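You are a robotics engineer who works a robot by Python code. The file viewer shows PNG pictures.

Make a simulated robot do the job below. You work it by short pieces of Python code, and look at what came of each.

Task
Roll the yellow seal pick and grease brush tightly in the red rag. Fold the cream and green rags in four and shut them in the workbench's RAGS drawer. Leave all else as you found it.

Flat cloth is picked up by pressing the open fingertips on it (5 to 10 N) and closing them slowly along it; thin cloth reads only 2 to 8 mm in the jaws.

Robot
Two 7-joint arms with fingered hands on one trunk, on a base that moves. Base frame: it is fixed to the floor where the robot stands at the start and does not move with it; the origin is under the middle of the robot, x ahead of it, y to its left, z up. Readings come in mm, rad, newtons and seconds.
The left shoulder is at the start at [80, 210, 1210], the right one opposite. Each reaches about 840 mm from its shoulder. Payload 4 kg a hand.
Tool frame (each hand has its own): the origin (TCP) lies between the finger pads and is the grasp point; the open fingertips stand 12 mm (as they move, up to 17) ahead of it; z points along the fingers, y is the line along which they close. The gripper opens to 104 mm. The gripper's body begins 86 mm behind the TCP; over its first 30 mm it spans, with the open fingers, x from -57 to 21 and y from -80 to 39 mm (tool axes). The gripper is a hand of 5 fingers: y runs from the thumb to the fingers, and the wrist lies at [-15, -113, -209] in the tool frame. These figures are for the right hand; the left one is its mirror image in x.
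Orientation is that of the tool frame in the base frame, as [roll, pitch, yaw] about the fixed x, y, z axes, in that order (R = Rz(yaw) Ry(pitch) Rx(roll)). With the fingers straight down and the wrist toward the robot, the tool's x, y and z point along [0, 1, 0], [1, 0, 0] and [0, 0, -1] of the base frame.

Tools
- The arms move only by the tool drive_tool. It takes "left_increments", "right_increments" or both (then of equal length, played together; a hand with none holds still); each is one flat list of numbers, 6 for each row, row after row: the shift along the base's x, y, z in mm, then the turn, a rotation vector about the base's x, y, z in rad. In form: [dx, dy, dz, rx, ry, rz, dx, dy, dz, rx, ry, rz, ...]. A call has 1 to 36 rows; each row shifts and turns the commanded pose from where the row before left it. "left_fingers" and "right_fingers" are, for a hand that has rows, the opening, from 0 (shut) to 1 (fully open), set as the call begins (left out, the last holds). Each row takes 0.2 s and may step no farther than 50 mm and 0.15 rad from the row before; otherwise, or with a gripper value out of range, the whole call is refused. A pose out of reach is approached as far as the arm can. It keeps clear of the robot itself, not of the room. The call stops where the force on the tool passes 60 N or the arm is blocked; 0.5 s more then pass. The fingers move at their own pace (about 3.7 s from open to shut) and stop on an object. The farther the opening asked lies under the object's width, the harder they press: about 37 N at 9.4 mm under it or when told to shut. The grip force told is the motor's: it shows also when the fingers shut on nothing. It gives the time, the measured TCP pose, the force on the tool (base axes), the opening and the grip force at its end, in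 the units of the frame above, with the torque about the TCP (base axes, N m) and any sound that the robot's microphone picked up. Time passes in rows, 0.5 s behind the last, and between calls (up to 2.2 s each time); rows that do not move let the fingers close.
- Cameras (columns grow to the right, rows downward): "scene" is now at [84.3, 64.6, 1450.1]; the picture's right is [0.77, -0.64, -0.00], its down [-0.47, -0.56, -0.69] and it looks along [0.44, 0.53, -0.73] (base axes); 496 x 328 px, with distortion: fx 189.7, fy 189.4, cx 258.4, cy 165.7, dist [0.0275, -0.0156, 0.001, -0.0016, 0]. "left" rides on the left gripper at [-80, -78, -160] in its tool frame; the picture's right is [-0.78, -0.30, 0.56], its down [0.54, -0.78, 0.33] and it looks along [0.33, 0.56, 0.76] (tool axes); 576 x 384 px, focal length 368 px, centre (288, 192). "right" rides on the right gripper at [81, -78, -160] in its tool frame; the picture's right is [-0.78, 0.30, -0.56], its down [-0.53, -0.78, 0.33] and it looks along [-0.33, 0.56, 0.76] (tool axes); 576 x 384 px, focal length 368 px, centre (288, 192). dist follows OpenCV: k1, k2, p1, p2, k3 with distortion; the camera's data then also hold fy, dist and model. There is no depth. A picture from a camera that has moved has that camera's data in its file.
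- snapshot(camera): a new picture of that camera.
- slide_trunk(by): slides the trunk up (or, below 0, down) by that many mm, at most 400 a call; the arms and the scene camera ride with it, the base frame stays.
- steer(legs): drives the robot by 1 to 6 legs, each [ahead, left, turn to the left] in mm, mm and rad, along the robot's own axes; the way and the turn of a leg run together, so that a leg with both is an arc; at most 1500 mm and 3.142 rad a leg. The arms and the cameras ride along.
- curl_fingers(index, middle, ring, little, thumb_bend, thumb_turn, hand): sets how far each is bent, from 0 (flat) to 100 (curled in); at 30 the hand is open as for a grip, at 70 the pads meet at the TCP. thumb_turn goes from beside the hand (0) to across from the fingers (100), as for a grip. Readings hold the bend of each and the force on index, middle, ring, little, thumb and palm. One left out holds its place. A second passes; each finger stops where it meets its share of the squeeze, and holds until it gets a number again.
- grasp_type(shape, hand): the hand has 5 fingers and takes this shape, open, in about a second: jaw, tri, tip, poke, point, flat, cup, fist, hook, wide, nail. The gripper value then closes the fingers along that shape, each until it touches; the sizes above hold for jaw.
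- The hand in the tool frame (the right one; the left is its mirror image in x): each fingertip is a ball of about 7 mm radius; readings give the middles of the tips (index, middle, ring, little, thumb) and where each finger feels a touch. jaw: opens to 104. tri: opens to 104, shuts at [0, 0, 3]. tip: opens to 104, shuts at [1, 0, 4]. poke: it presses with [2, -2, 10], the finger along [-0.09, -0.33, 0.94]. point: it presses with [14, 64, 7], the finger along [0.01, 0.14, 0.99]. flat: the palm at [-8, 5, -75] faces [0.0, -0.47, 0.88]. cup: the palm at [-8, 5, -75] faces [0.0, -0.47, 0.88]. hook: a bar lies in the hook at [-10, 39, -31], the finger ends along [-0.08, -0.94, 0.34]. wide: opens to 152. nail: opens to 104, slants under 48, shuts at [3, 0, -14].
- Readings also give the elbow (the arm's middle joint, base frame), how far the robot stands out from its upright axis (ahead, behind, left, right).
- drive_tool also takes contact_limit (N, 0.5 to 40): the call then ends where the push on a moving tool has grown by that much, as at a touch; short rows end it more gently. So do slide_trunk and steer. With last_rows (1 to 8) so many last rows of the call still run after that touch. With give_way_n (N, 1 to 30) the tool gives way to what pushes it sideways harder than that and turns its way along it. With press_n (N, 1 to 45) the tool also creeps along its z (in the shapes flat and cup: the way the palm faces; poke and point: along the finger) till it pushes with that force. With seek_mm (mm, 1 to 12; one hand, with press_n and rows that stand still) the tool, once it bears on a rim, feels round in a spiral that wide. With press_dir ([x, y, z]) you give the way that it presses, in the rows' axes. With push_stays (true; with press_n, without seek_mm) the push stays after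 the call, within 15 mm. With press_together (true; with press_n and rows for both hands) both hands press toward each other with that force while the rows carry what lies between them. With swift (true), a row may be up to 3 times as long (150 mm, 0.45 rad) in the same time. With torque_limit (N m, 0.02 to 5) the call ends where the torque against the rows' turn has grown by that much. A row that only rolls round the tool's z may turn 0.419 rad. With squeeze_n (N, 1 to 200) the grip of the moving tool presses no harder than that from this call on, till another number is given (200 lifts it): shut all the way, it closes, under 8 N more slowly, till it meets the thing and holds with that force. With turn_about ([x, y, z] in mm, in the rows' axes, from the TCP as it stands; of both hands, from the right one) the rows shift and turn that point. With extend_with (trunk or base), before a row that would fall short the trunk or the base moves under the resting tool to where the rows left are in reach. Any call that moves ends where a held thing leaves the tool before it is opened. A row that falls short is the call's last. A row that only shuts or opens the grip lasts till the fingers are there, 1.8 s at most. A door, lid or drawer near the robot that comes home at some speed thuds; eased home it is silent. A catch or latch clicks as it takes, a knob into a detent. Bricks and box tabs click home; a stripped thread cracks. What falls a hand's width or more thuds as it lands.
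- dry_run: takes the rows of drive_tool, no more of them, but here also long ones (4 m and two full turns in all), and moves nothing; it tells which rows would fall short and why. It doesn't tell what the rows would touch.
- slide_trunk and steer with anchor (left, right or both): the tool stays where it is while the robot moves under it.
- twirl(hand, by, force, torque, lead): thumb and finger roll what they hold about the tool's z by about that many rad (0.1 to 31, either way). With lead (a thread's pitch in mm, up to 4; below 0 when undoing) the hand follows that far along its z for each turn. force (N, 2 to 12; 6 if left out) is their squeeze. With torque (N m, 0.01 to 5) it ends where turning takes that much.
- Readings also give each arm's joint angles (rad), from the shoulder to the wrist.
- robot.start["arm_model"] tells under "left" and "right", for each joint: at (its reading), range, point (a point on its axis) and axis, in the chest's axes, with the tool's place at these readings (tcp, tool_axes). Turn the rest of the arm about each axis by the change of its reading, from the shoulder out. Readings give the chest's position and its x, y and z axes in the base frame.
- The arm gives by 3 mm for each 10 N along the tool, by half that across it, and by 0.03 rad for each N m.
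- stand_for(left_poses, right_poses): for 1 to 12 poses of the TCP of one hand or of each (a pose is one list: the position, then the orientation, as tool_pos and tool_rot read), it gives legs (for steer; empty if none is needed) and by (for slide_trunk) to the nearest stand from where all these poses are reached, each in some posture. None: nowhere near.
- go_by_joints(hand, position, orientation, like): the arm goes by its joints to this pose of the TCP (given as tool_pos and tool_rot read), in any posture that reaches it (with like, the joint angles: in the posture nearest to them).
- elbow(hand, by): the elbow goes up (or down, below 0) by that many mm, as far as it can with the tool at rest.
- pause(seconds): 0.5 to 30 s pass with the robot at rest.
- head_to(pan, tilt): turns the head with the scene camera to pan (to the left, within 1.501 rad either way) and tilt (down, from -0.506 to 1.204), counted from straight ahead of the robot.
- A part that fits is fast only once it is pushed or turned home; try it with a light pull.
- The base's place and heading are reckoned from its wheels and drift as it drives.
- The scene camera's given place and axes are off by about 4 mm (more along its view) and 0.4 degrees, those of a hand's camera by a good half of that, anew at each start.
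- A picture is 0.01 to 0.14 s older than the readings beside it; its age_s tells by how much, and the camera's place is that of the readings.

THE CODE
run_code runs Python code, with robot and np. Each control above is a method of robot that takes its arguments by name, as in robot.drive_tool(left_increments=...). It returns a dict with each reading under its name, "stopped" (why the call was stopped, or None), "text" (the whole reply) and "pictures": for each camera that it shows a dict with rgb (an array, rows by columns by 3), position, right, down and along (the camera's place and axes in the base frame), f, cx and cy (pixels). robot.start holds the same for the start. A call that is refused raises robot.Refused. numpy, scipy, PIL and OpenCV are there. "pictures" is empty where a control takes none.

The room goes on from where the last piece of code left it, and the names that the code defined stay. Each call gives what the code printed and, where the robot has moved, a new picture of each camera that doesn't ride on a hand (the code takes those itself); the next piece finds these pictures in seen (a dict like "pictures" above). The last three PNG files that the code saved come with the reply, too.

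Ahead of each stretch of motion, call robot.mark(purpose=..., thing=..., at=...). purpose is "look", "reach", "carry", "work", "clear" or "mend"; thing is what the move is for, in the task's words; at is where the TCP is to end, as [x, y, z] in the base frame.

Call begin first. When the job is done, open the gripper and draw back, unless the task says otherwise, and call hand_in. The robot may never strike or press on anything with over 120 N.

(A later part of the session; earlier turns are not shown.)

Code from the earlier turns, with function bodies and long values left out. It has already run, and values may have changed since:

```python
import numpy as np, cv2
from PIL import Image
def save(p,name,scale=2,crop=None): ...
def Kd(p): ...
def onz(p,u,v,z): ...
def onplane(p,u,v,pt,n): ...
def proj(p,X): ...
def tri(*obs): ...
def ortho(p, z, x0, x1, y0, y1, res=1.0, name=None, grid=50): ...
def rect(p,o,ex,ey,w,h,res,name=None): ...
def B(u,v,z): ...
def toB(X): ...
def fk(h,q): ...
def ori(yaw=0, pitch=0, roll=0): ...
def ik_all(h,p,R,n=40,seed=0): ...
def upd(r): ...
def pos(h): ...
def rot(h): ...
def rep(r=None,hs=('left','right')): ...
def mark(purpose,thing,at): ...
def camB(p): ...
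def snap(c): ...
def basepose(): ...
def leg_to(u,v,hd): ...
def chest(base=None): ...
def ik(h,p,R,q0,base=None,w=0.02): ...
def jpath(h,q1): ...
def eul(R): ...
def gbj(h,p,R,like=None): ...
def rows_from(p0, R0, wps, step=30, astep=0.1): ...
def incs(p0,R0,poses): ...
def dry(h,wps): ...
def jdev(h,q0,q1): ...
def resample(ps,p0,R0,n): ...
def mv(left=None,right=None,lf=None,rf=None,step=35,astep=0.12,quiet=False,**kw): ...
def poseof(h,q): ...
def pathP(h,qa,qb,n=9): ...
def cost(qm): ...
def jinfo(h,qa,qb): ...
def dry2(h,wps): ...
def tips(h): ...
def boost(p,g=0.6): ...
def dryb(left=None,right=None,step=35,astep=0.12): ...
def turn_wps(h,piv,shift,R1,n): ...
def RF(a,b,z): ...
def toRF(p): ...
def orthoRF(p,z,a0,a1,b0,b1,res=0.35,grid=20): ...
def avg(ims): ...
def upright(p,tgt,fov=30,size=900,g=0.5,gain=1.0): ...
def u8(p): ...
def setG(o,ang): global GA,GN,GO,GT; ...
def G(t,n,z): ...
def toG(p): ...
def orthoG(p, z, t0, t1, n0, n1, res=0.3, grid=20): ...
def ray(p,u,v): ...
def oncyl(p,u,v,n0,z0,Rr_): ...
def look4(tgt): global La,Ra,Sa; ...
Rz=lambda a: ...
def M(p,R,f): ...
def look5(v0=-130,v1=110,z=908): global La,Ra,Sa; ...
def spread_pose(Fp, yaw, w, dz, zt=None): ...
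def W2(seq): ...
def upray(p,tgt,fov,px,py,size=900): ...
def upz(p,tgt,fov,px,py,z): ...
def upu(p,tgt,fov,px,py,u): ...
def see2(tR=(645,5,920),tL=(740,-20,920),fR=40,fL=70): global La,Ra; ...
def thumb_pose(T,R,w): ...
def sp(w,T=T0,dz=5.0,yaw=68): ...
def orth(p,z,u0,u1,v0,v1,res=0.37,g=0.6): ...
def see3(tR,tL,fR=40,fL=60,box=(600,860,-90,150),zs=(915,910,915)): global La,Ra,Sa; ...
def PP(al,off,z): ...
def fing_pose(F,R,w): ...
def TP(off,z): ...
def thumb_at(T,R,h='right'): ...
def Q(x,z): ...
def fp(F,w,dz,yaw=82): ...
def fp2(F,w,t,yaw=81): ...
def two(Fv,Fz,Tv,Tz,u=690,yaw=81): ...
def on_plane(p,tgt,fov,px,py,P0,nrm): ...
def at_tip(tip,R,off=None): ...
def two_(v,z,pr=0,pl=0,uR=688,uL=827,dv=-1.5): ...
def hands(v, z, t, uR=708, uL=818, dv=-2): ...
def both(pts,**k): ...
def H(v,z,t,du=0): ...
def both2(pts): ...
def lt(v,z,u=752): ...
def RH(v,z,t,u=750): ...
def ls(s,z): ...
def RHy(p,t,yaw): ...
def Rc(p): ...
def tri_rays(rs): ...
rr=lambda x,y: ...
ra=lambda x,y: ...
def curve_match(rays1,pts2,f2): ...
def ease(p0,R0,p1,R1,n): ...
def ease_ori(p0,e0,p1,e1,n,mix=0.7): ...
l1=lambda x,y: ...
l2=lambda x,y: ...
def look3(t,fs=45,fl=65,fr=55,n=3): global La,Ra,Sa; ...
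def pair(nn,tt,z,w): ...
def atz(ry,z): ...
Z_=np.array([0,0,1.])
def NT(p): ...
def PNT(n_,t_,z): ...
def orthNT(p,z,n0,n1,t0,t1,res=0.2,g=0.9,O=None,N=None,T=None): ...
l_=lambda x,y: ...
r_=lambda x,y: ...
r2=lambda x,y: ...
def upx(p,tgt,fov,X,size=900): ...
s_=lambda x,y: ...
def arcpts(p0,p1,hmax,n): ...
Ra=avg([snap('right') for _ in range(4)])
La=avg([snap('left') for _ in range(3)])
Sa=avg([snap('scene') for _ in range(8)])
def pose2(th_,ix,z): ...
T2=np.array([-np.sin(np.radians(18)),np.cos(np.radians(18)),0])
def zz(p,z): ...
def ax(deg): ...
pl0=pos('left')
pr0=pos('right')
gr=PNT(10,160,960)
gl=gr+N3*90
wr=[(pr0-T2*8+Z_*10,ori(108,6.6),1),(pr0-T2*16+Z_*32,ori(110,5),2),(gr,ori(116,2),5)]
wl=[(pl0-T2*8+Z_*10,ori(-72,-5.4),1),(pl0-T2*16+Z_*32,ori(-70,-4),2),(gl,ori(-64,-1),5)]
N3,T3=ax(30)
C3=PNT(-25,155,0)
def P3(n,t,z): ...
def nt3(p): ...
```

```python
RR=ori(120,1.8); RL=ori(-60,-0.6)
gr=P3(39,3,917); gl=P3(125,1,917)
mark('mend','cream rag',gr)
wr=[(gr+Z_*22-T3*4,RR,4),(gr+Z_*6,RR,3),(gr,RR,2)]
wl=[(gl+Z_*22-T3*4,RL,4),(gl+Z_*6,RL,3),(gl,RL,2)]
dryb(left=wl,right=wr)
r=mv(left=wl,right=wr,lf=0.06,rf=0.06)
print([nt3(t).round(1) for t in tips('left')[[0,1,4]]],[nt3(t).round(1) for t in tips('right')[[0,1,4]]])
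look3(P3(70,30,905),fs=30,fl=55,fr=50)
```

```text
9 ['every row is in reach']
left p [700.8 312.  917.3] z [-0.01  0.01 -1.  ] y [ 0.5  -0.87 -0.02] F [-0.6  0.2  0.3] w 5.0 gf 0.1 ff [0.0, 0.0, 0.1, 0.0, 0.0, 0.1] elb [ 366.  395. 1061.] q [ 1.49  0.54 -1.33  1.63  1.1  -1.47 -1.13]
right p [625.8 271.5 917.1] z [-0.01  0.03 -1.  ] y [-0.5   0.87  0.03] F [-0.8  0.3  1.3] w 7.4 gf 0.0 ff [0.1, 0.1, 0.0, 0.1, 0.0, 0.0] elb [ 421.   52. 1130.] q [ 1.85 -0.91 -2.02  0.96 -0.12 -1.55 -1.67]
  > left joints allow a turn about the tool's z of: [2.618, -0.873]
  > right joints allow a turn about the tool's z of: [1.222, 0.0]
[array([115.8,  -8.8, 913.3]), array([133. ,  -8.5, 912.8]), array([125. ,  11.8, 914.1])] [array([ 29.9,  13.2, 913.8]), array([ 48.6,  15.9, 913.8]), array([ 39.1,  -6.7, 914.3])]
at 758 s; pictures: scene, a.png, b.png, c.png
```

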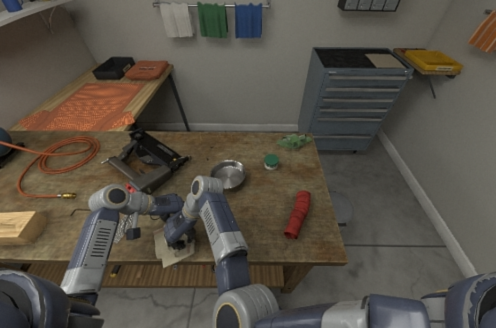

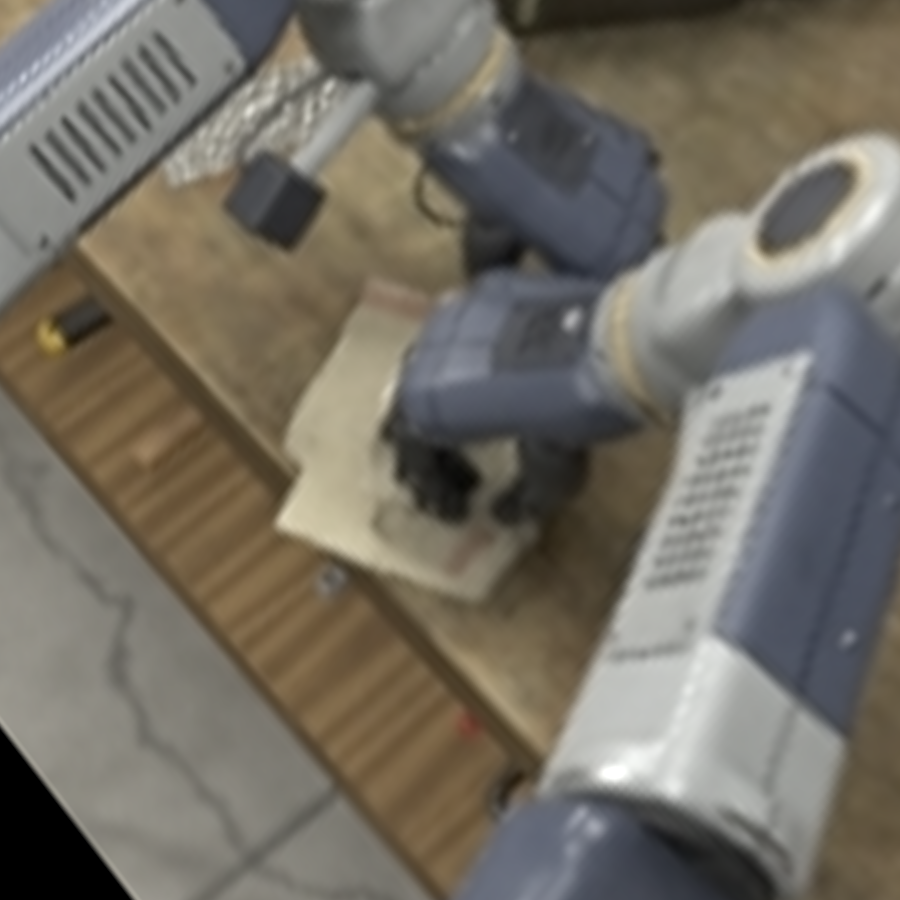

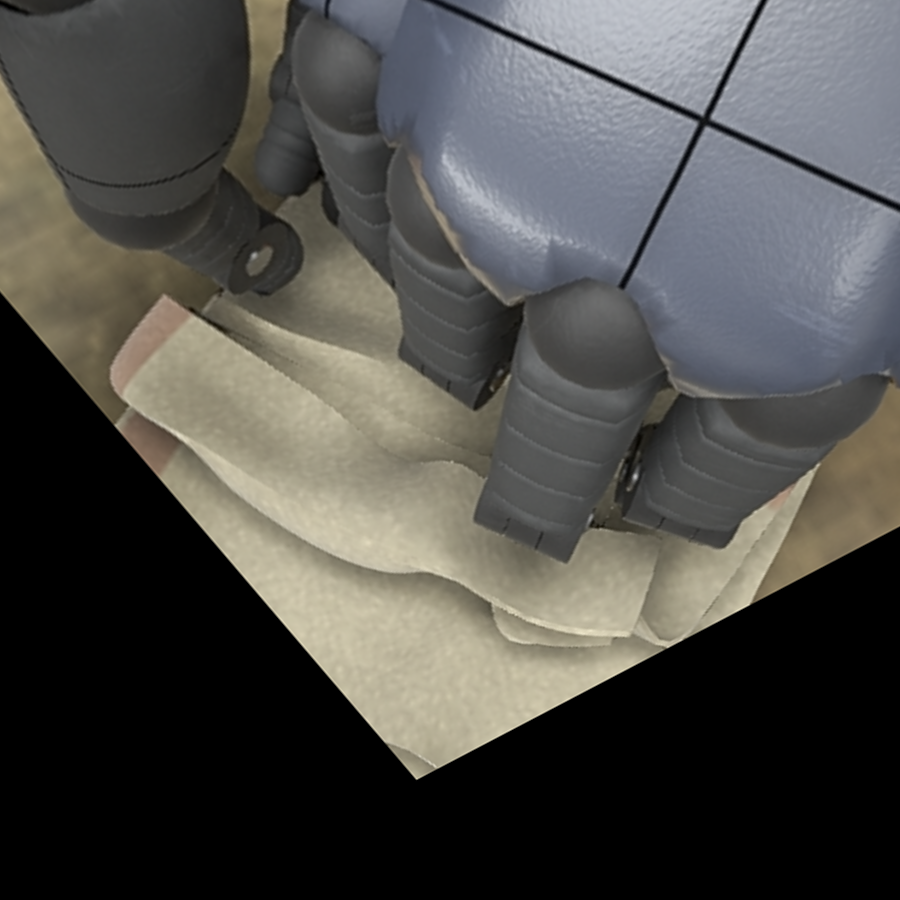

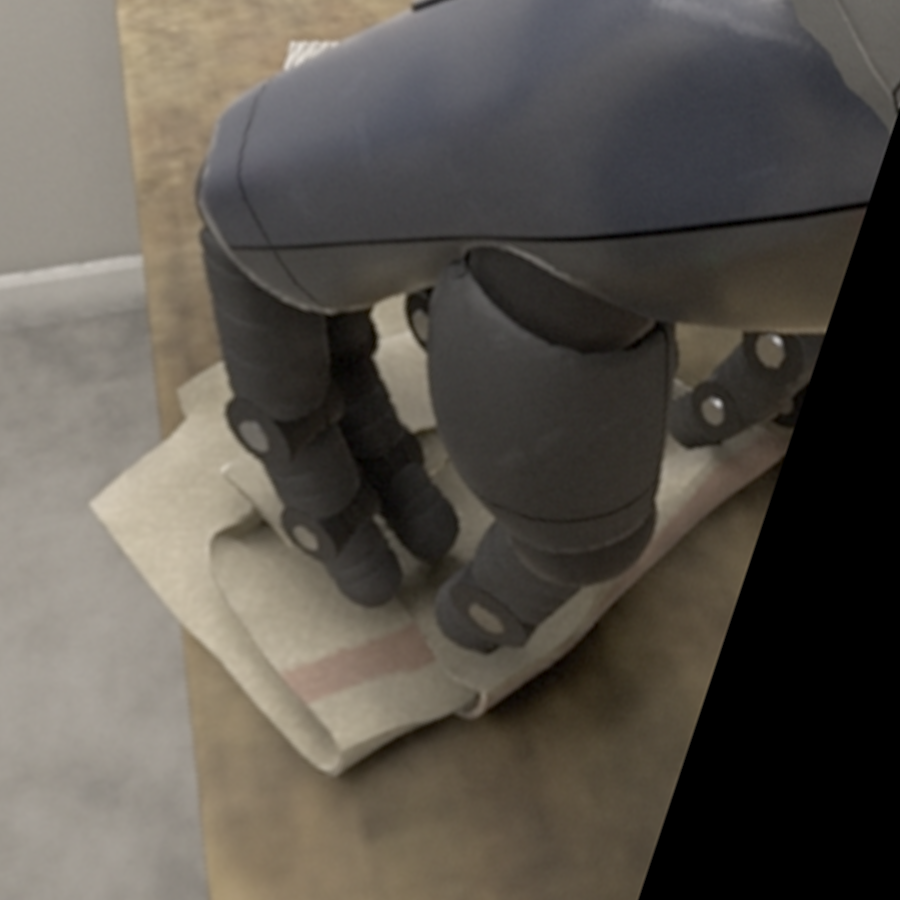

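```python
mark('mend','cream rag',gr+T3*38)
r=mv(left=[(gl-Z_*2,RL,1),(gl-Z_*2,RL,2)],right=[(gr-Z_*2,RR,1),(gr-Z_*2,RR,2)],press_n=6,press_dir=[0,0,-1],quiet=True); rep(r)
print([nt3(t).round(1) for t in tips('left')[[0,1,4]]],[nt3(t).round(1) for t in tips('right')[[0,1,4]]])
pl0=pos('left'); pr0=pos('right')
r=mv(left=[(pl0+T3*26,RL,9),(pl0+T3*26,RL,1)],right=[(pr0+T3*25,RR,9),(pr0+T3*25,RR,1)],lf=0.55,rf=0.55,press_n=6,press_dir=[0,0,-1])
print([nt3(t).round(1) for t in tips('left')[[0,1,4]]],[nt3(t).round(1) for t in tips('right')[[0,1,4]]])
look3(P3(70,50,905),fs=30,fl=55,fr=50)
```

```text
left p [701.6 310.4 914.2] z [ 0. -0. -1.] y [ 0.5  -0.86  0.  ] F [-2.2  1.4  7.2] w 6.0 gf 0.1 ff [0.0, 0.1, 0.1, 0.0, 0.0, 0.0] elb [ 364.  391. 1058.] q [ 1.5   0.52 -1.33  1.62  1.1  -1.46 -1.14]
right p [625.9 271.  915.5] z [-0.01  0.03 -1.  ] y [-0.5   0.87  0.03] F [-0.2  1.1  6.2] w 6.0 gf 0.1 ff [0.0, 0.0, 0.0, 0.0, 0.0, 0.0] elb [ 422.   51. 1130.] q [ 1.86 -0.91 -2.02  0.95 -0.12 -1.55 -1.67]
[array([115.3,  -9.4, 911.4]), array([133. , -10.2, 909.9]), array([124.9,  10.1, 910.8])] [array([ 29.8,  12.7, 912.1]), array([ 48.4,  13.6, 911.5]), array([ 39.4,  -6.8, 912.5])]
left p [688.9 334.9 913.9] z [-0.01  0.01 -1.  ] y [ 0.5  -0.87 -0.01] F [-0.9  1.1  5.7] w 57.8 gf 0.1 ff [0.1, 0.0, 0.0, 0.0, 0.0, 0.1] elb [ 355.  394. 1060.] q [ 1.56  0.54 -1.33  1.61  1.12 -1.5  -1.2 ]
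right p [613.6 292.4 915.3] z [-0.02  0.02 -1.  ] y [-0.5   0.87  0.03] F [ 1.6 -1.3  6.7] w 27.8 gf 0.8 ff [0.0, 0.0, 0.0, 0.0, 0.1, 0.0] elb [ 419.   57. 1136.] q [ 1.84 -0.94 -2.03  0.9  -0.13 -1.5  -1.63]
  > left joints allow a turn about the tool's z of: [2.618, -0.873]
  > right joints allow a turn about the tool's z of: [1.222, 0.0]
[array([116.7, -13.6, 911.2]), array([135. ,  -6.9, 909.8]), array([125. ,  62.9, 911.4])] [array([ 31.2,  43.4, 912.3]), array([ 47.8,  50.4, 911.5]), array([ 38.8,   3.9, 912.2])]
at 762 s; pictures: scene, a.png, b.png, c.png
```

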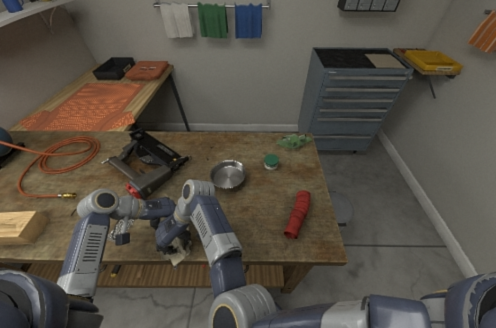

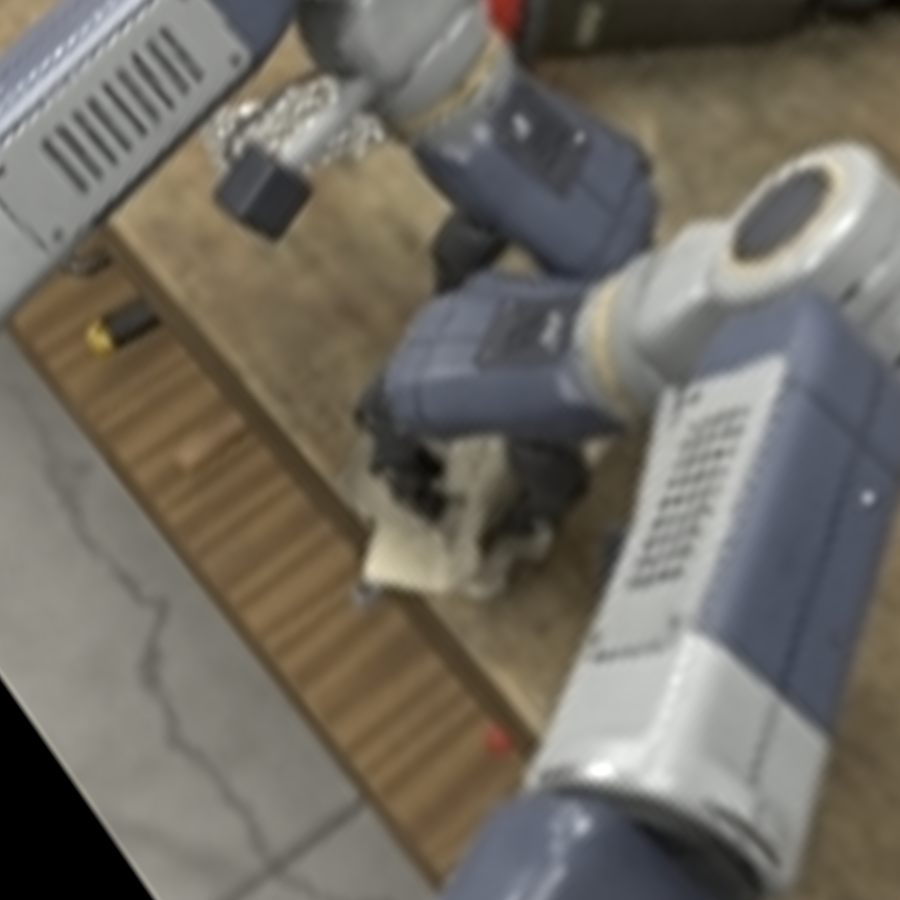

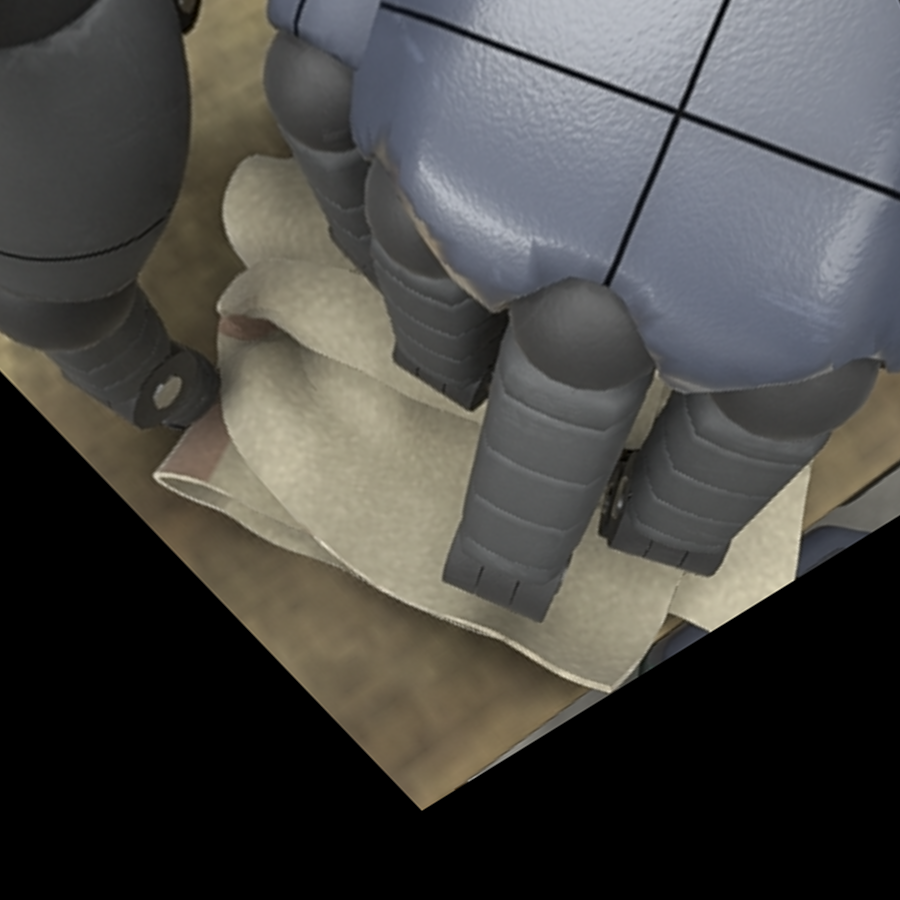

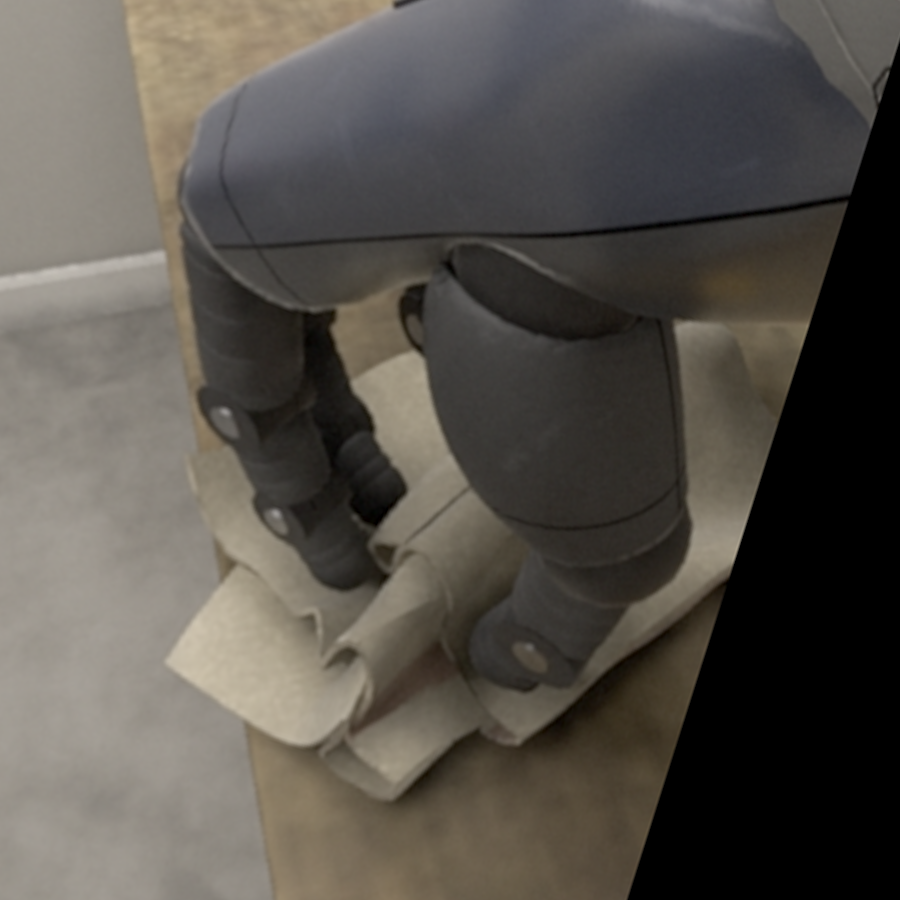

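```python
Image.fromarray(orthNT(La,908,-40,160,-40,160,0.22,0.9,O=C3,N=N3,T=T3)).save('d.png')
pl0=pos('left'); pr0=pos('right')
mark('clear','cream rag',pr0+Z_*50)
wr=[(pr0+Z_*8,RR,2),(pr0+Z_*30,RR,2),(pr0+Z_*55-T3*30,RR,3)]
wl=[(pl0+Z_*8,RL,2),(pl0+Z_*30,RL,2),(pl0+Z_*55+N3*8,RL,3)]
r=mv(left=wl,right=wr)
look3(P3(70,35,905),fs=30,fl=55,fr=50)
```

```text
left p [696.  338.3 967. ] z [-0.01  0.01 -1.  ] y [ 0.5  -0.87 -0.02] F [ 0.5  2.1 -1.1] w 57.4 gf 0.1 ff [0.0, 0.0, 0.0, 0.1, 0.0, 0.1] elb [ 371.  418. 1075.] q [ 1.48  0.64 -1.23  1.69  1.19 -1.59 -1.07]
right p [628.8 266.3 967.1] z [-0.02  0.03 -1.  ] y [-0.5   0.87  0.03] F [1.5 1.1 1.5] w 56.2 gf 0.1 ff [0.0, 0.0, 0.1, 0.0, 0.0, 0.0] elb [ 419.   64. 1144.] q [ 1.83 -0.97 -2.03  1.07 -0.15 -1.69 -1.63]
  > left joints allow a turn about the tool's z of: [2.618, -1.396]
  > right joints allow a turn about the tool's z of: [1.222, -0.175]
at 764 s; pictures: scene, a.png, b.png, c.png
```

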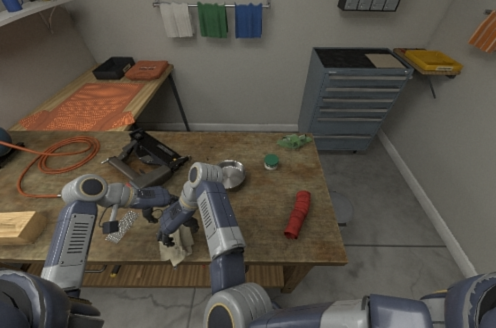

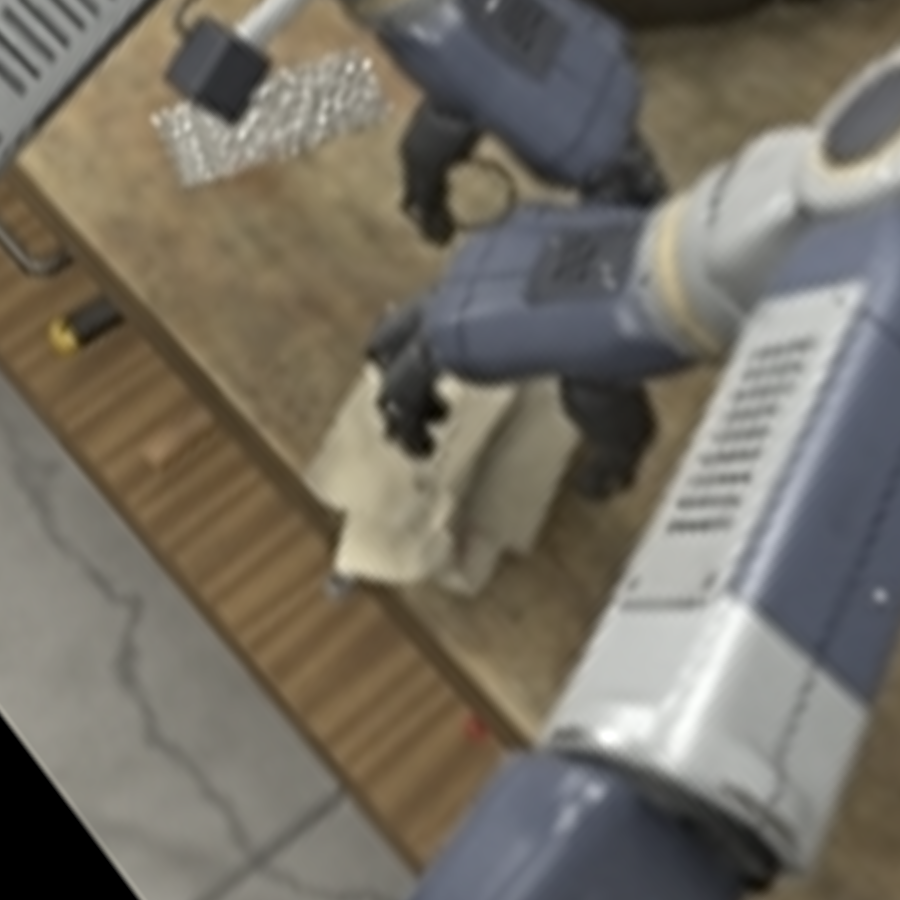

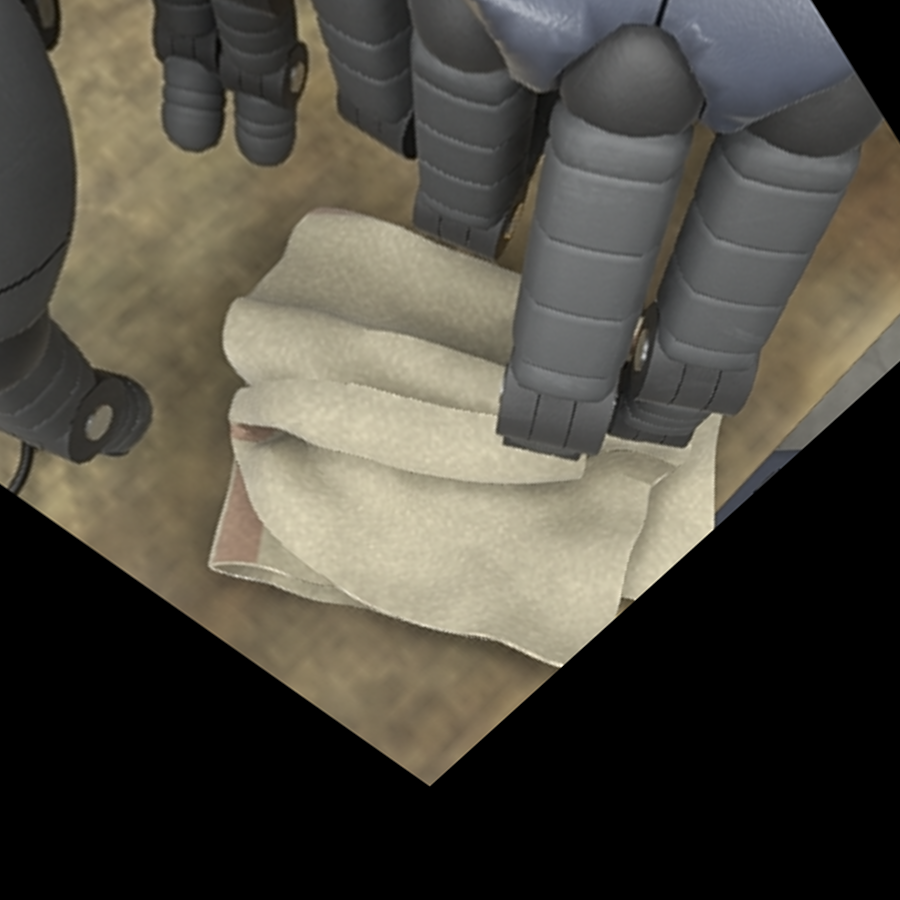

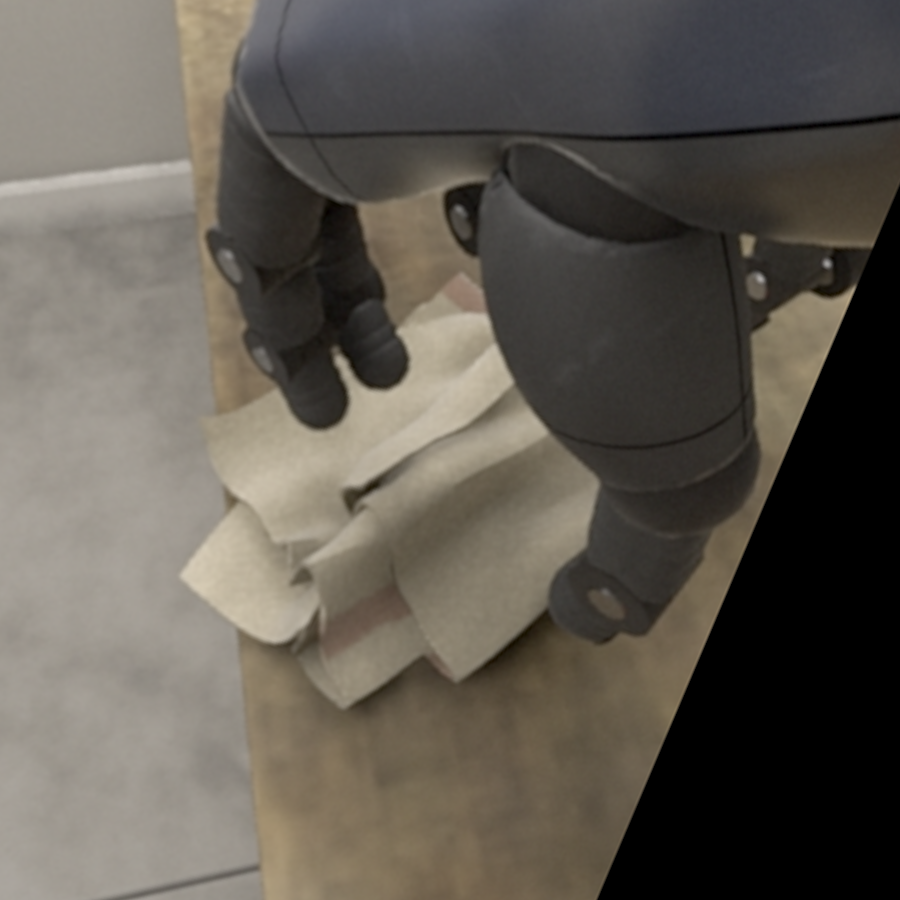

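```python
for im,nm,g in ((Sa,'a',0.9),(La,'b',0.9),(Ra,'c',0.7)):
    Image.fromarray(orthNT(im,908,-40,160,-60,140,0.22,g,O=C3,N=N3,T=T3)).save(nm+'.png')
```

```text
at 764 s; pictures: a.png, b.png, c.png
```

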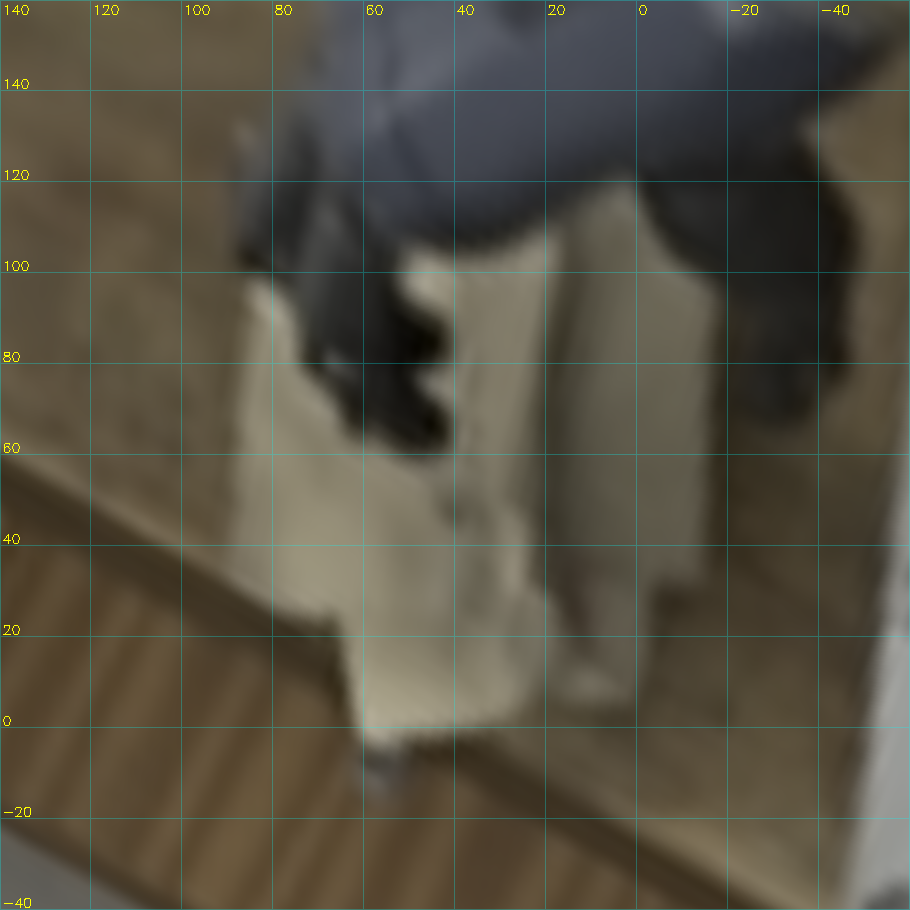

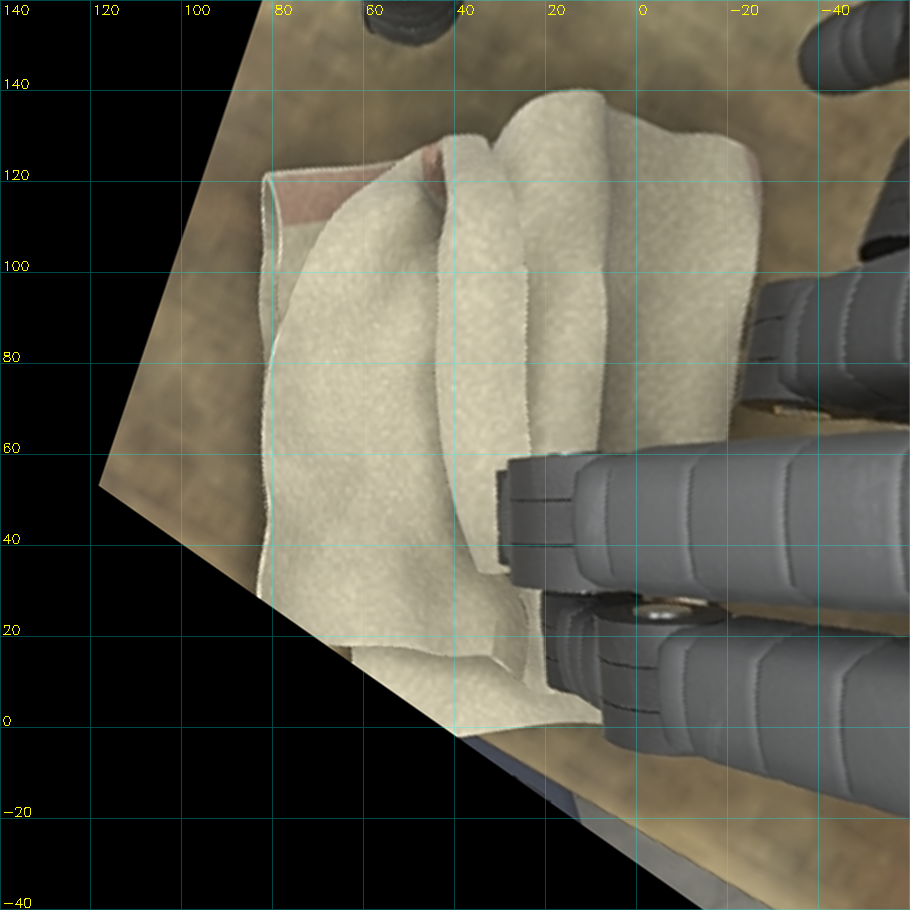

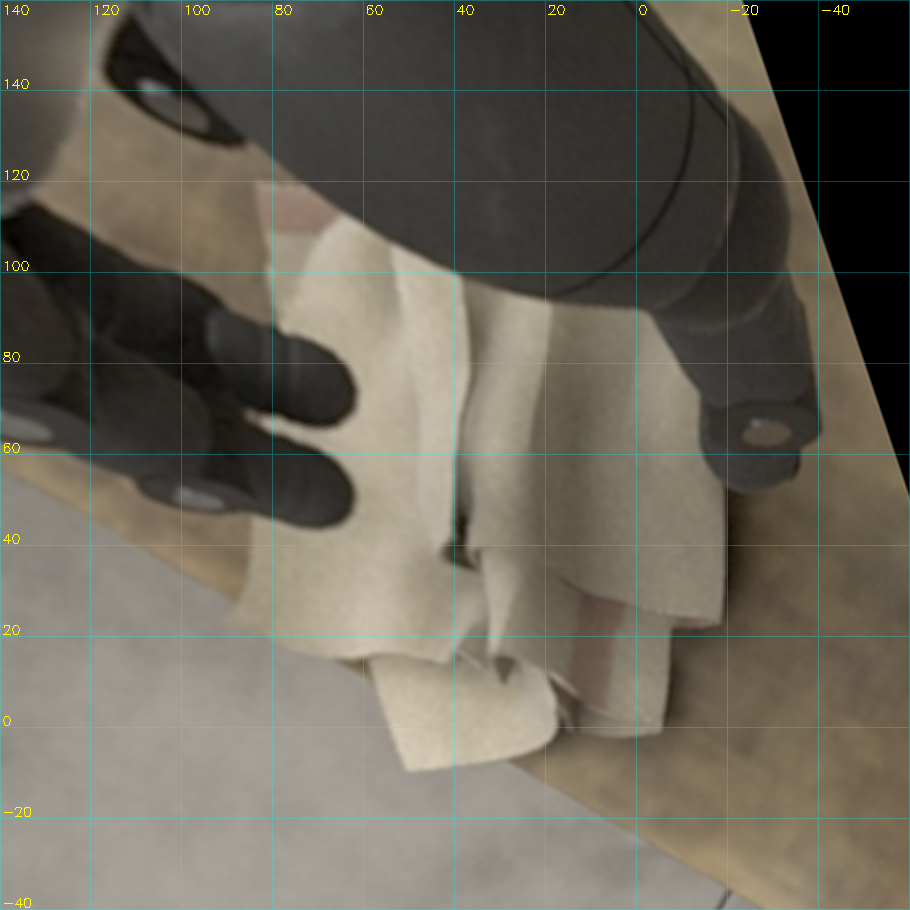

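```python
La=avg([snap('left') for _ in range(6)]); Ra=avg([snap('right') for _ in range(6)])
def enh(im,lo=60,hi=230):
    return np.clip((im.astype(float)-lo)*255/(hi-lo),0,255).astype(np.uint8)
Image.fromarray(enh(upright(La,P3(110,45,908),20,900,1.0))).save('a.png')
Image.fromarray(enh(upright(La,P3(35,40,908),22,900,1.0))).save('b.png')
Image.fromarray(enh(upright(Ra,P3(30,30,908),22,900,0.8),40,210)).save('c.png')
```

```text
at 764 s; pictures: a.png, b.png, c.png
```

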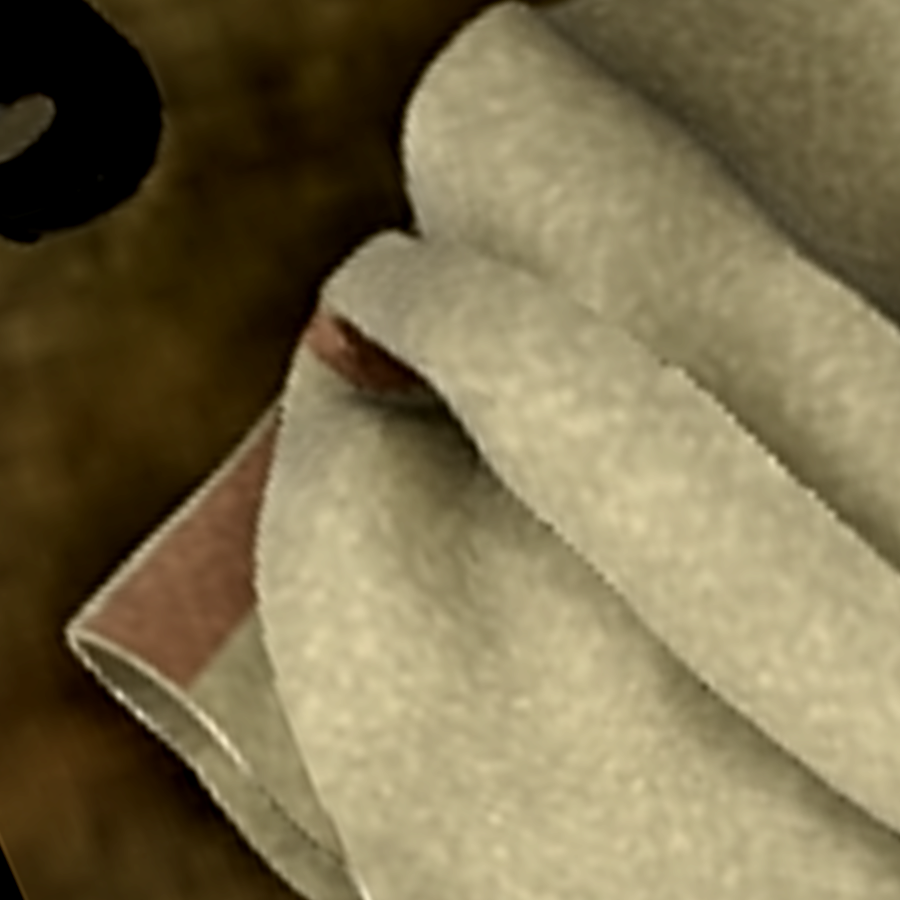

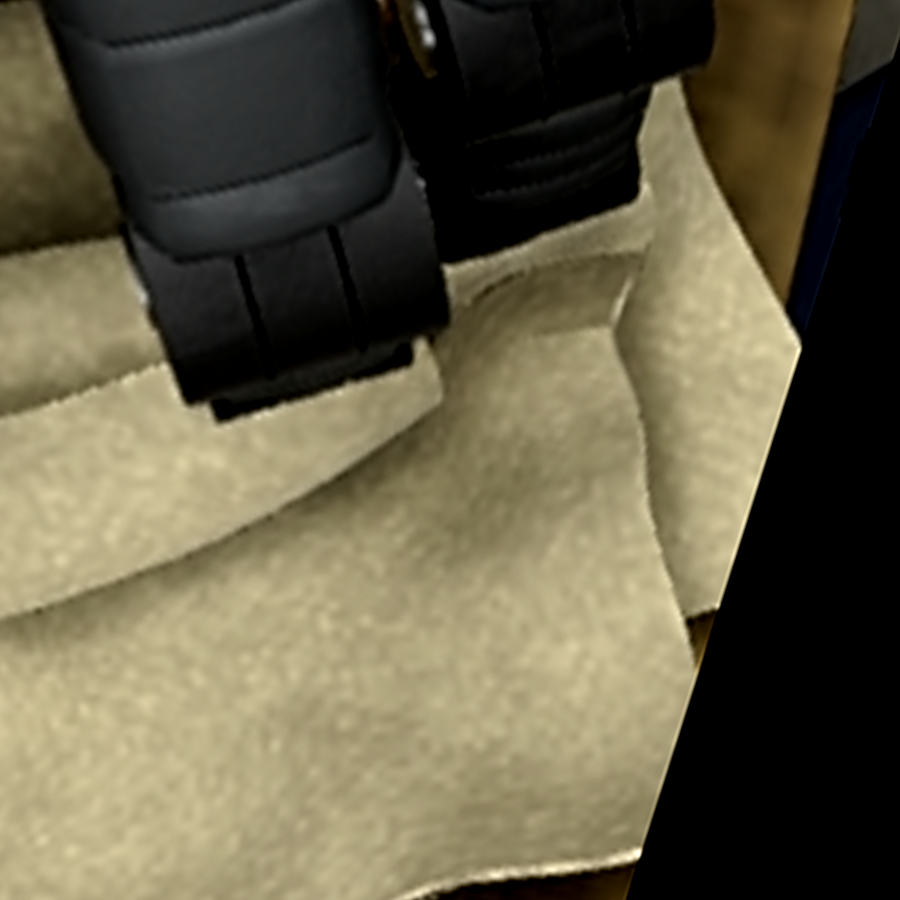

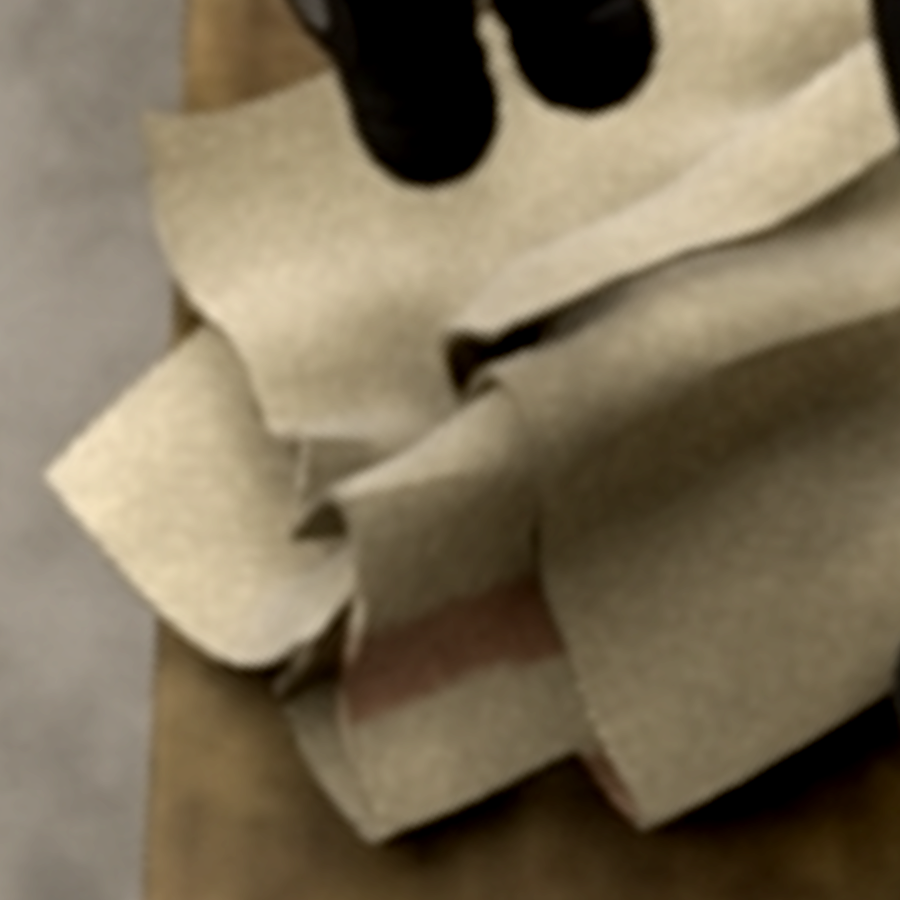

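```python
RR=ori(120,0.8); RL=ori(-56,1.3)
gr=P3(32,26.5,917.5); gl=P3(119,28,917.5)
mark('mend','cream rag',gr)
wr=[(gr+Z_*35,RR,4),(gr+Z_*14,RR,3),(gr,RR,3)]
wl=[(gl+Z_*35,RL,4),(gl+Z_*14,RL,3),(gl,RL,3)]
dryb(left=wl,right=wr)
```

```text
10 ['every row is in reach']
at 764 s; pictures: scene
```

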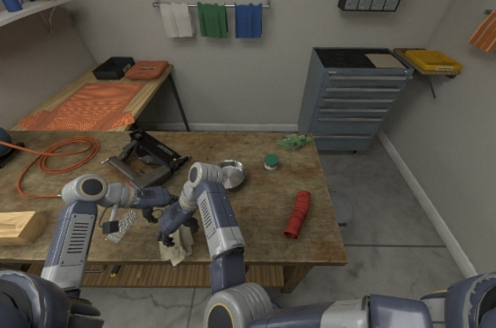

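```python
r=mv(left=wl,right=wr,lf=65/104,rf=42/104)
print([nt3(t).round(1) for t in tips('left')[[0,1,4]]],[nt3(t).round(1) for t in tips('right')[[0,1,4]]])
look3(P3(70,35,905),fs=30,fl=55,fr=50)
```

```text
left p [683.1 332.9 917.1] z [ 0.01 -0.01 -1.  ] y [ 0.56 -0.83  0.02] F [2.3 1.1 2.2] w 64.0 gf 0.0 ff [0.0, 0.1, 0.0, 0.0, 0.1, 0.1] elb [ 342.  374. 1052.] q [ 1.66  0.47 -1.35  1.67  1.08 -1.51 -1.19]
right p [608.6 287.4 917.1] z [-0.01  0.01 -1.  ] y [-0.5   0.87  0.02] F [ 2.2 -0.   1.6] w 42.6 gf 0.1 ff [0.1, 0.1, 0.1, 0.0, 0.1, 0.0] elb [ 409.   57. 1134.] q [ 1.8  -0.92 -2.01  0.95 -0.14 -1.52 -1.62]
  > left joints allow a turn about the tool's z of: [2.618, -0.873]
  > right joints allow a turn about the tool's z of: [1.222, -0.175]
[array([113.4, -10.4, 914.2]), array([129.6, -10.4, 914.5]), array([117.2,  68.5, 913.4])] [array([ 22.9,  54.7, 913.6]), array([ 41.7,  54.6, 913.9]), array([ 32.3,  -2.8, 913.6])]
at 766 s; pictures: scene, a.png, b.png, c.png
```

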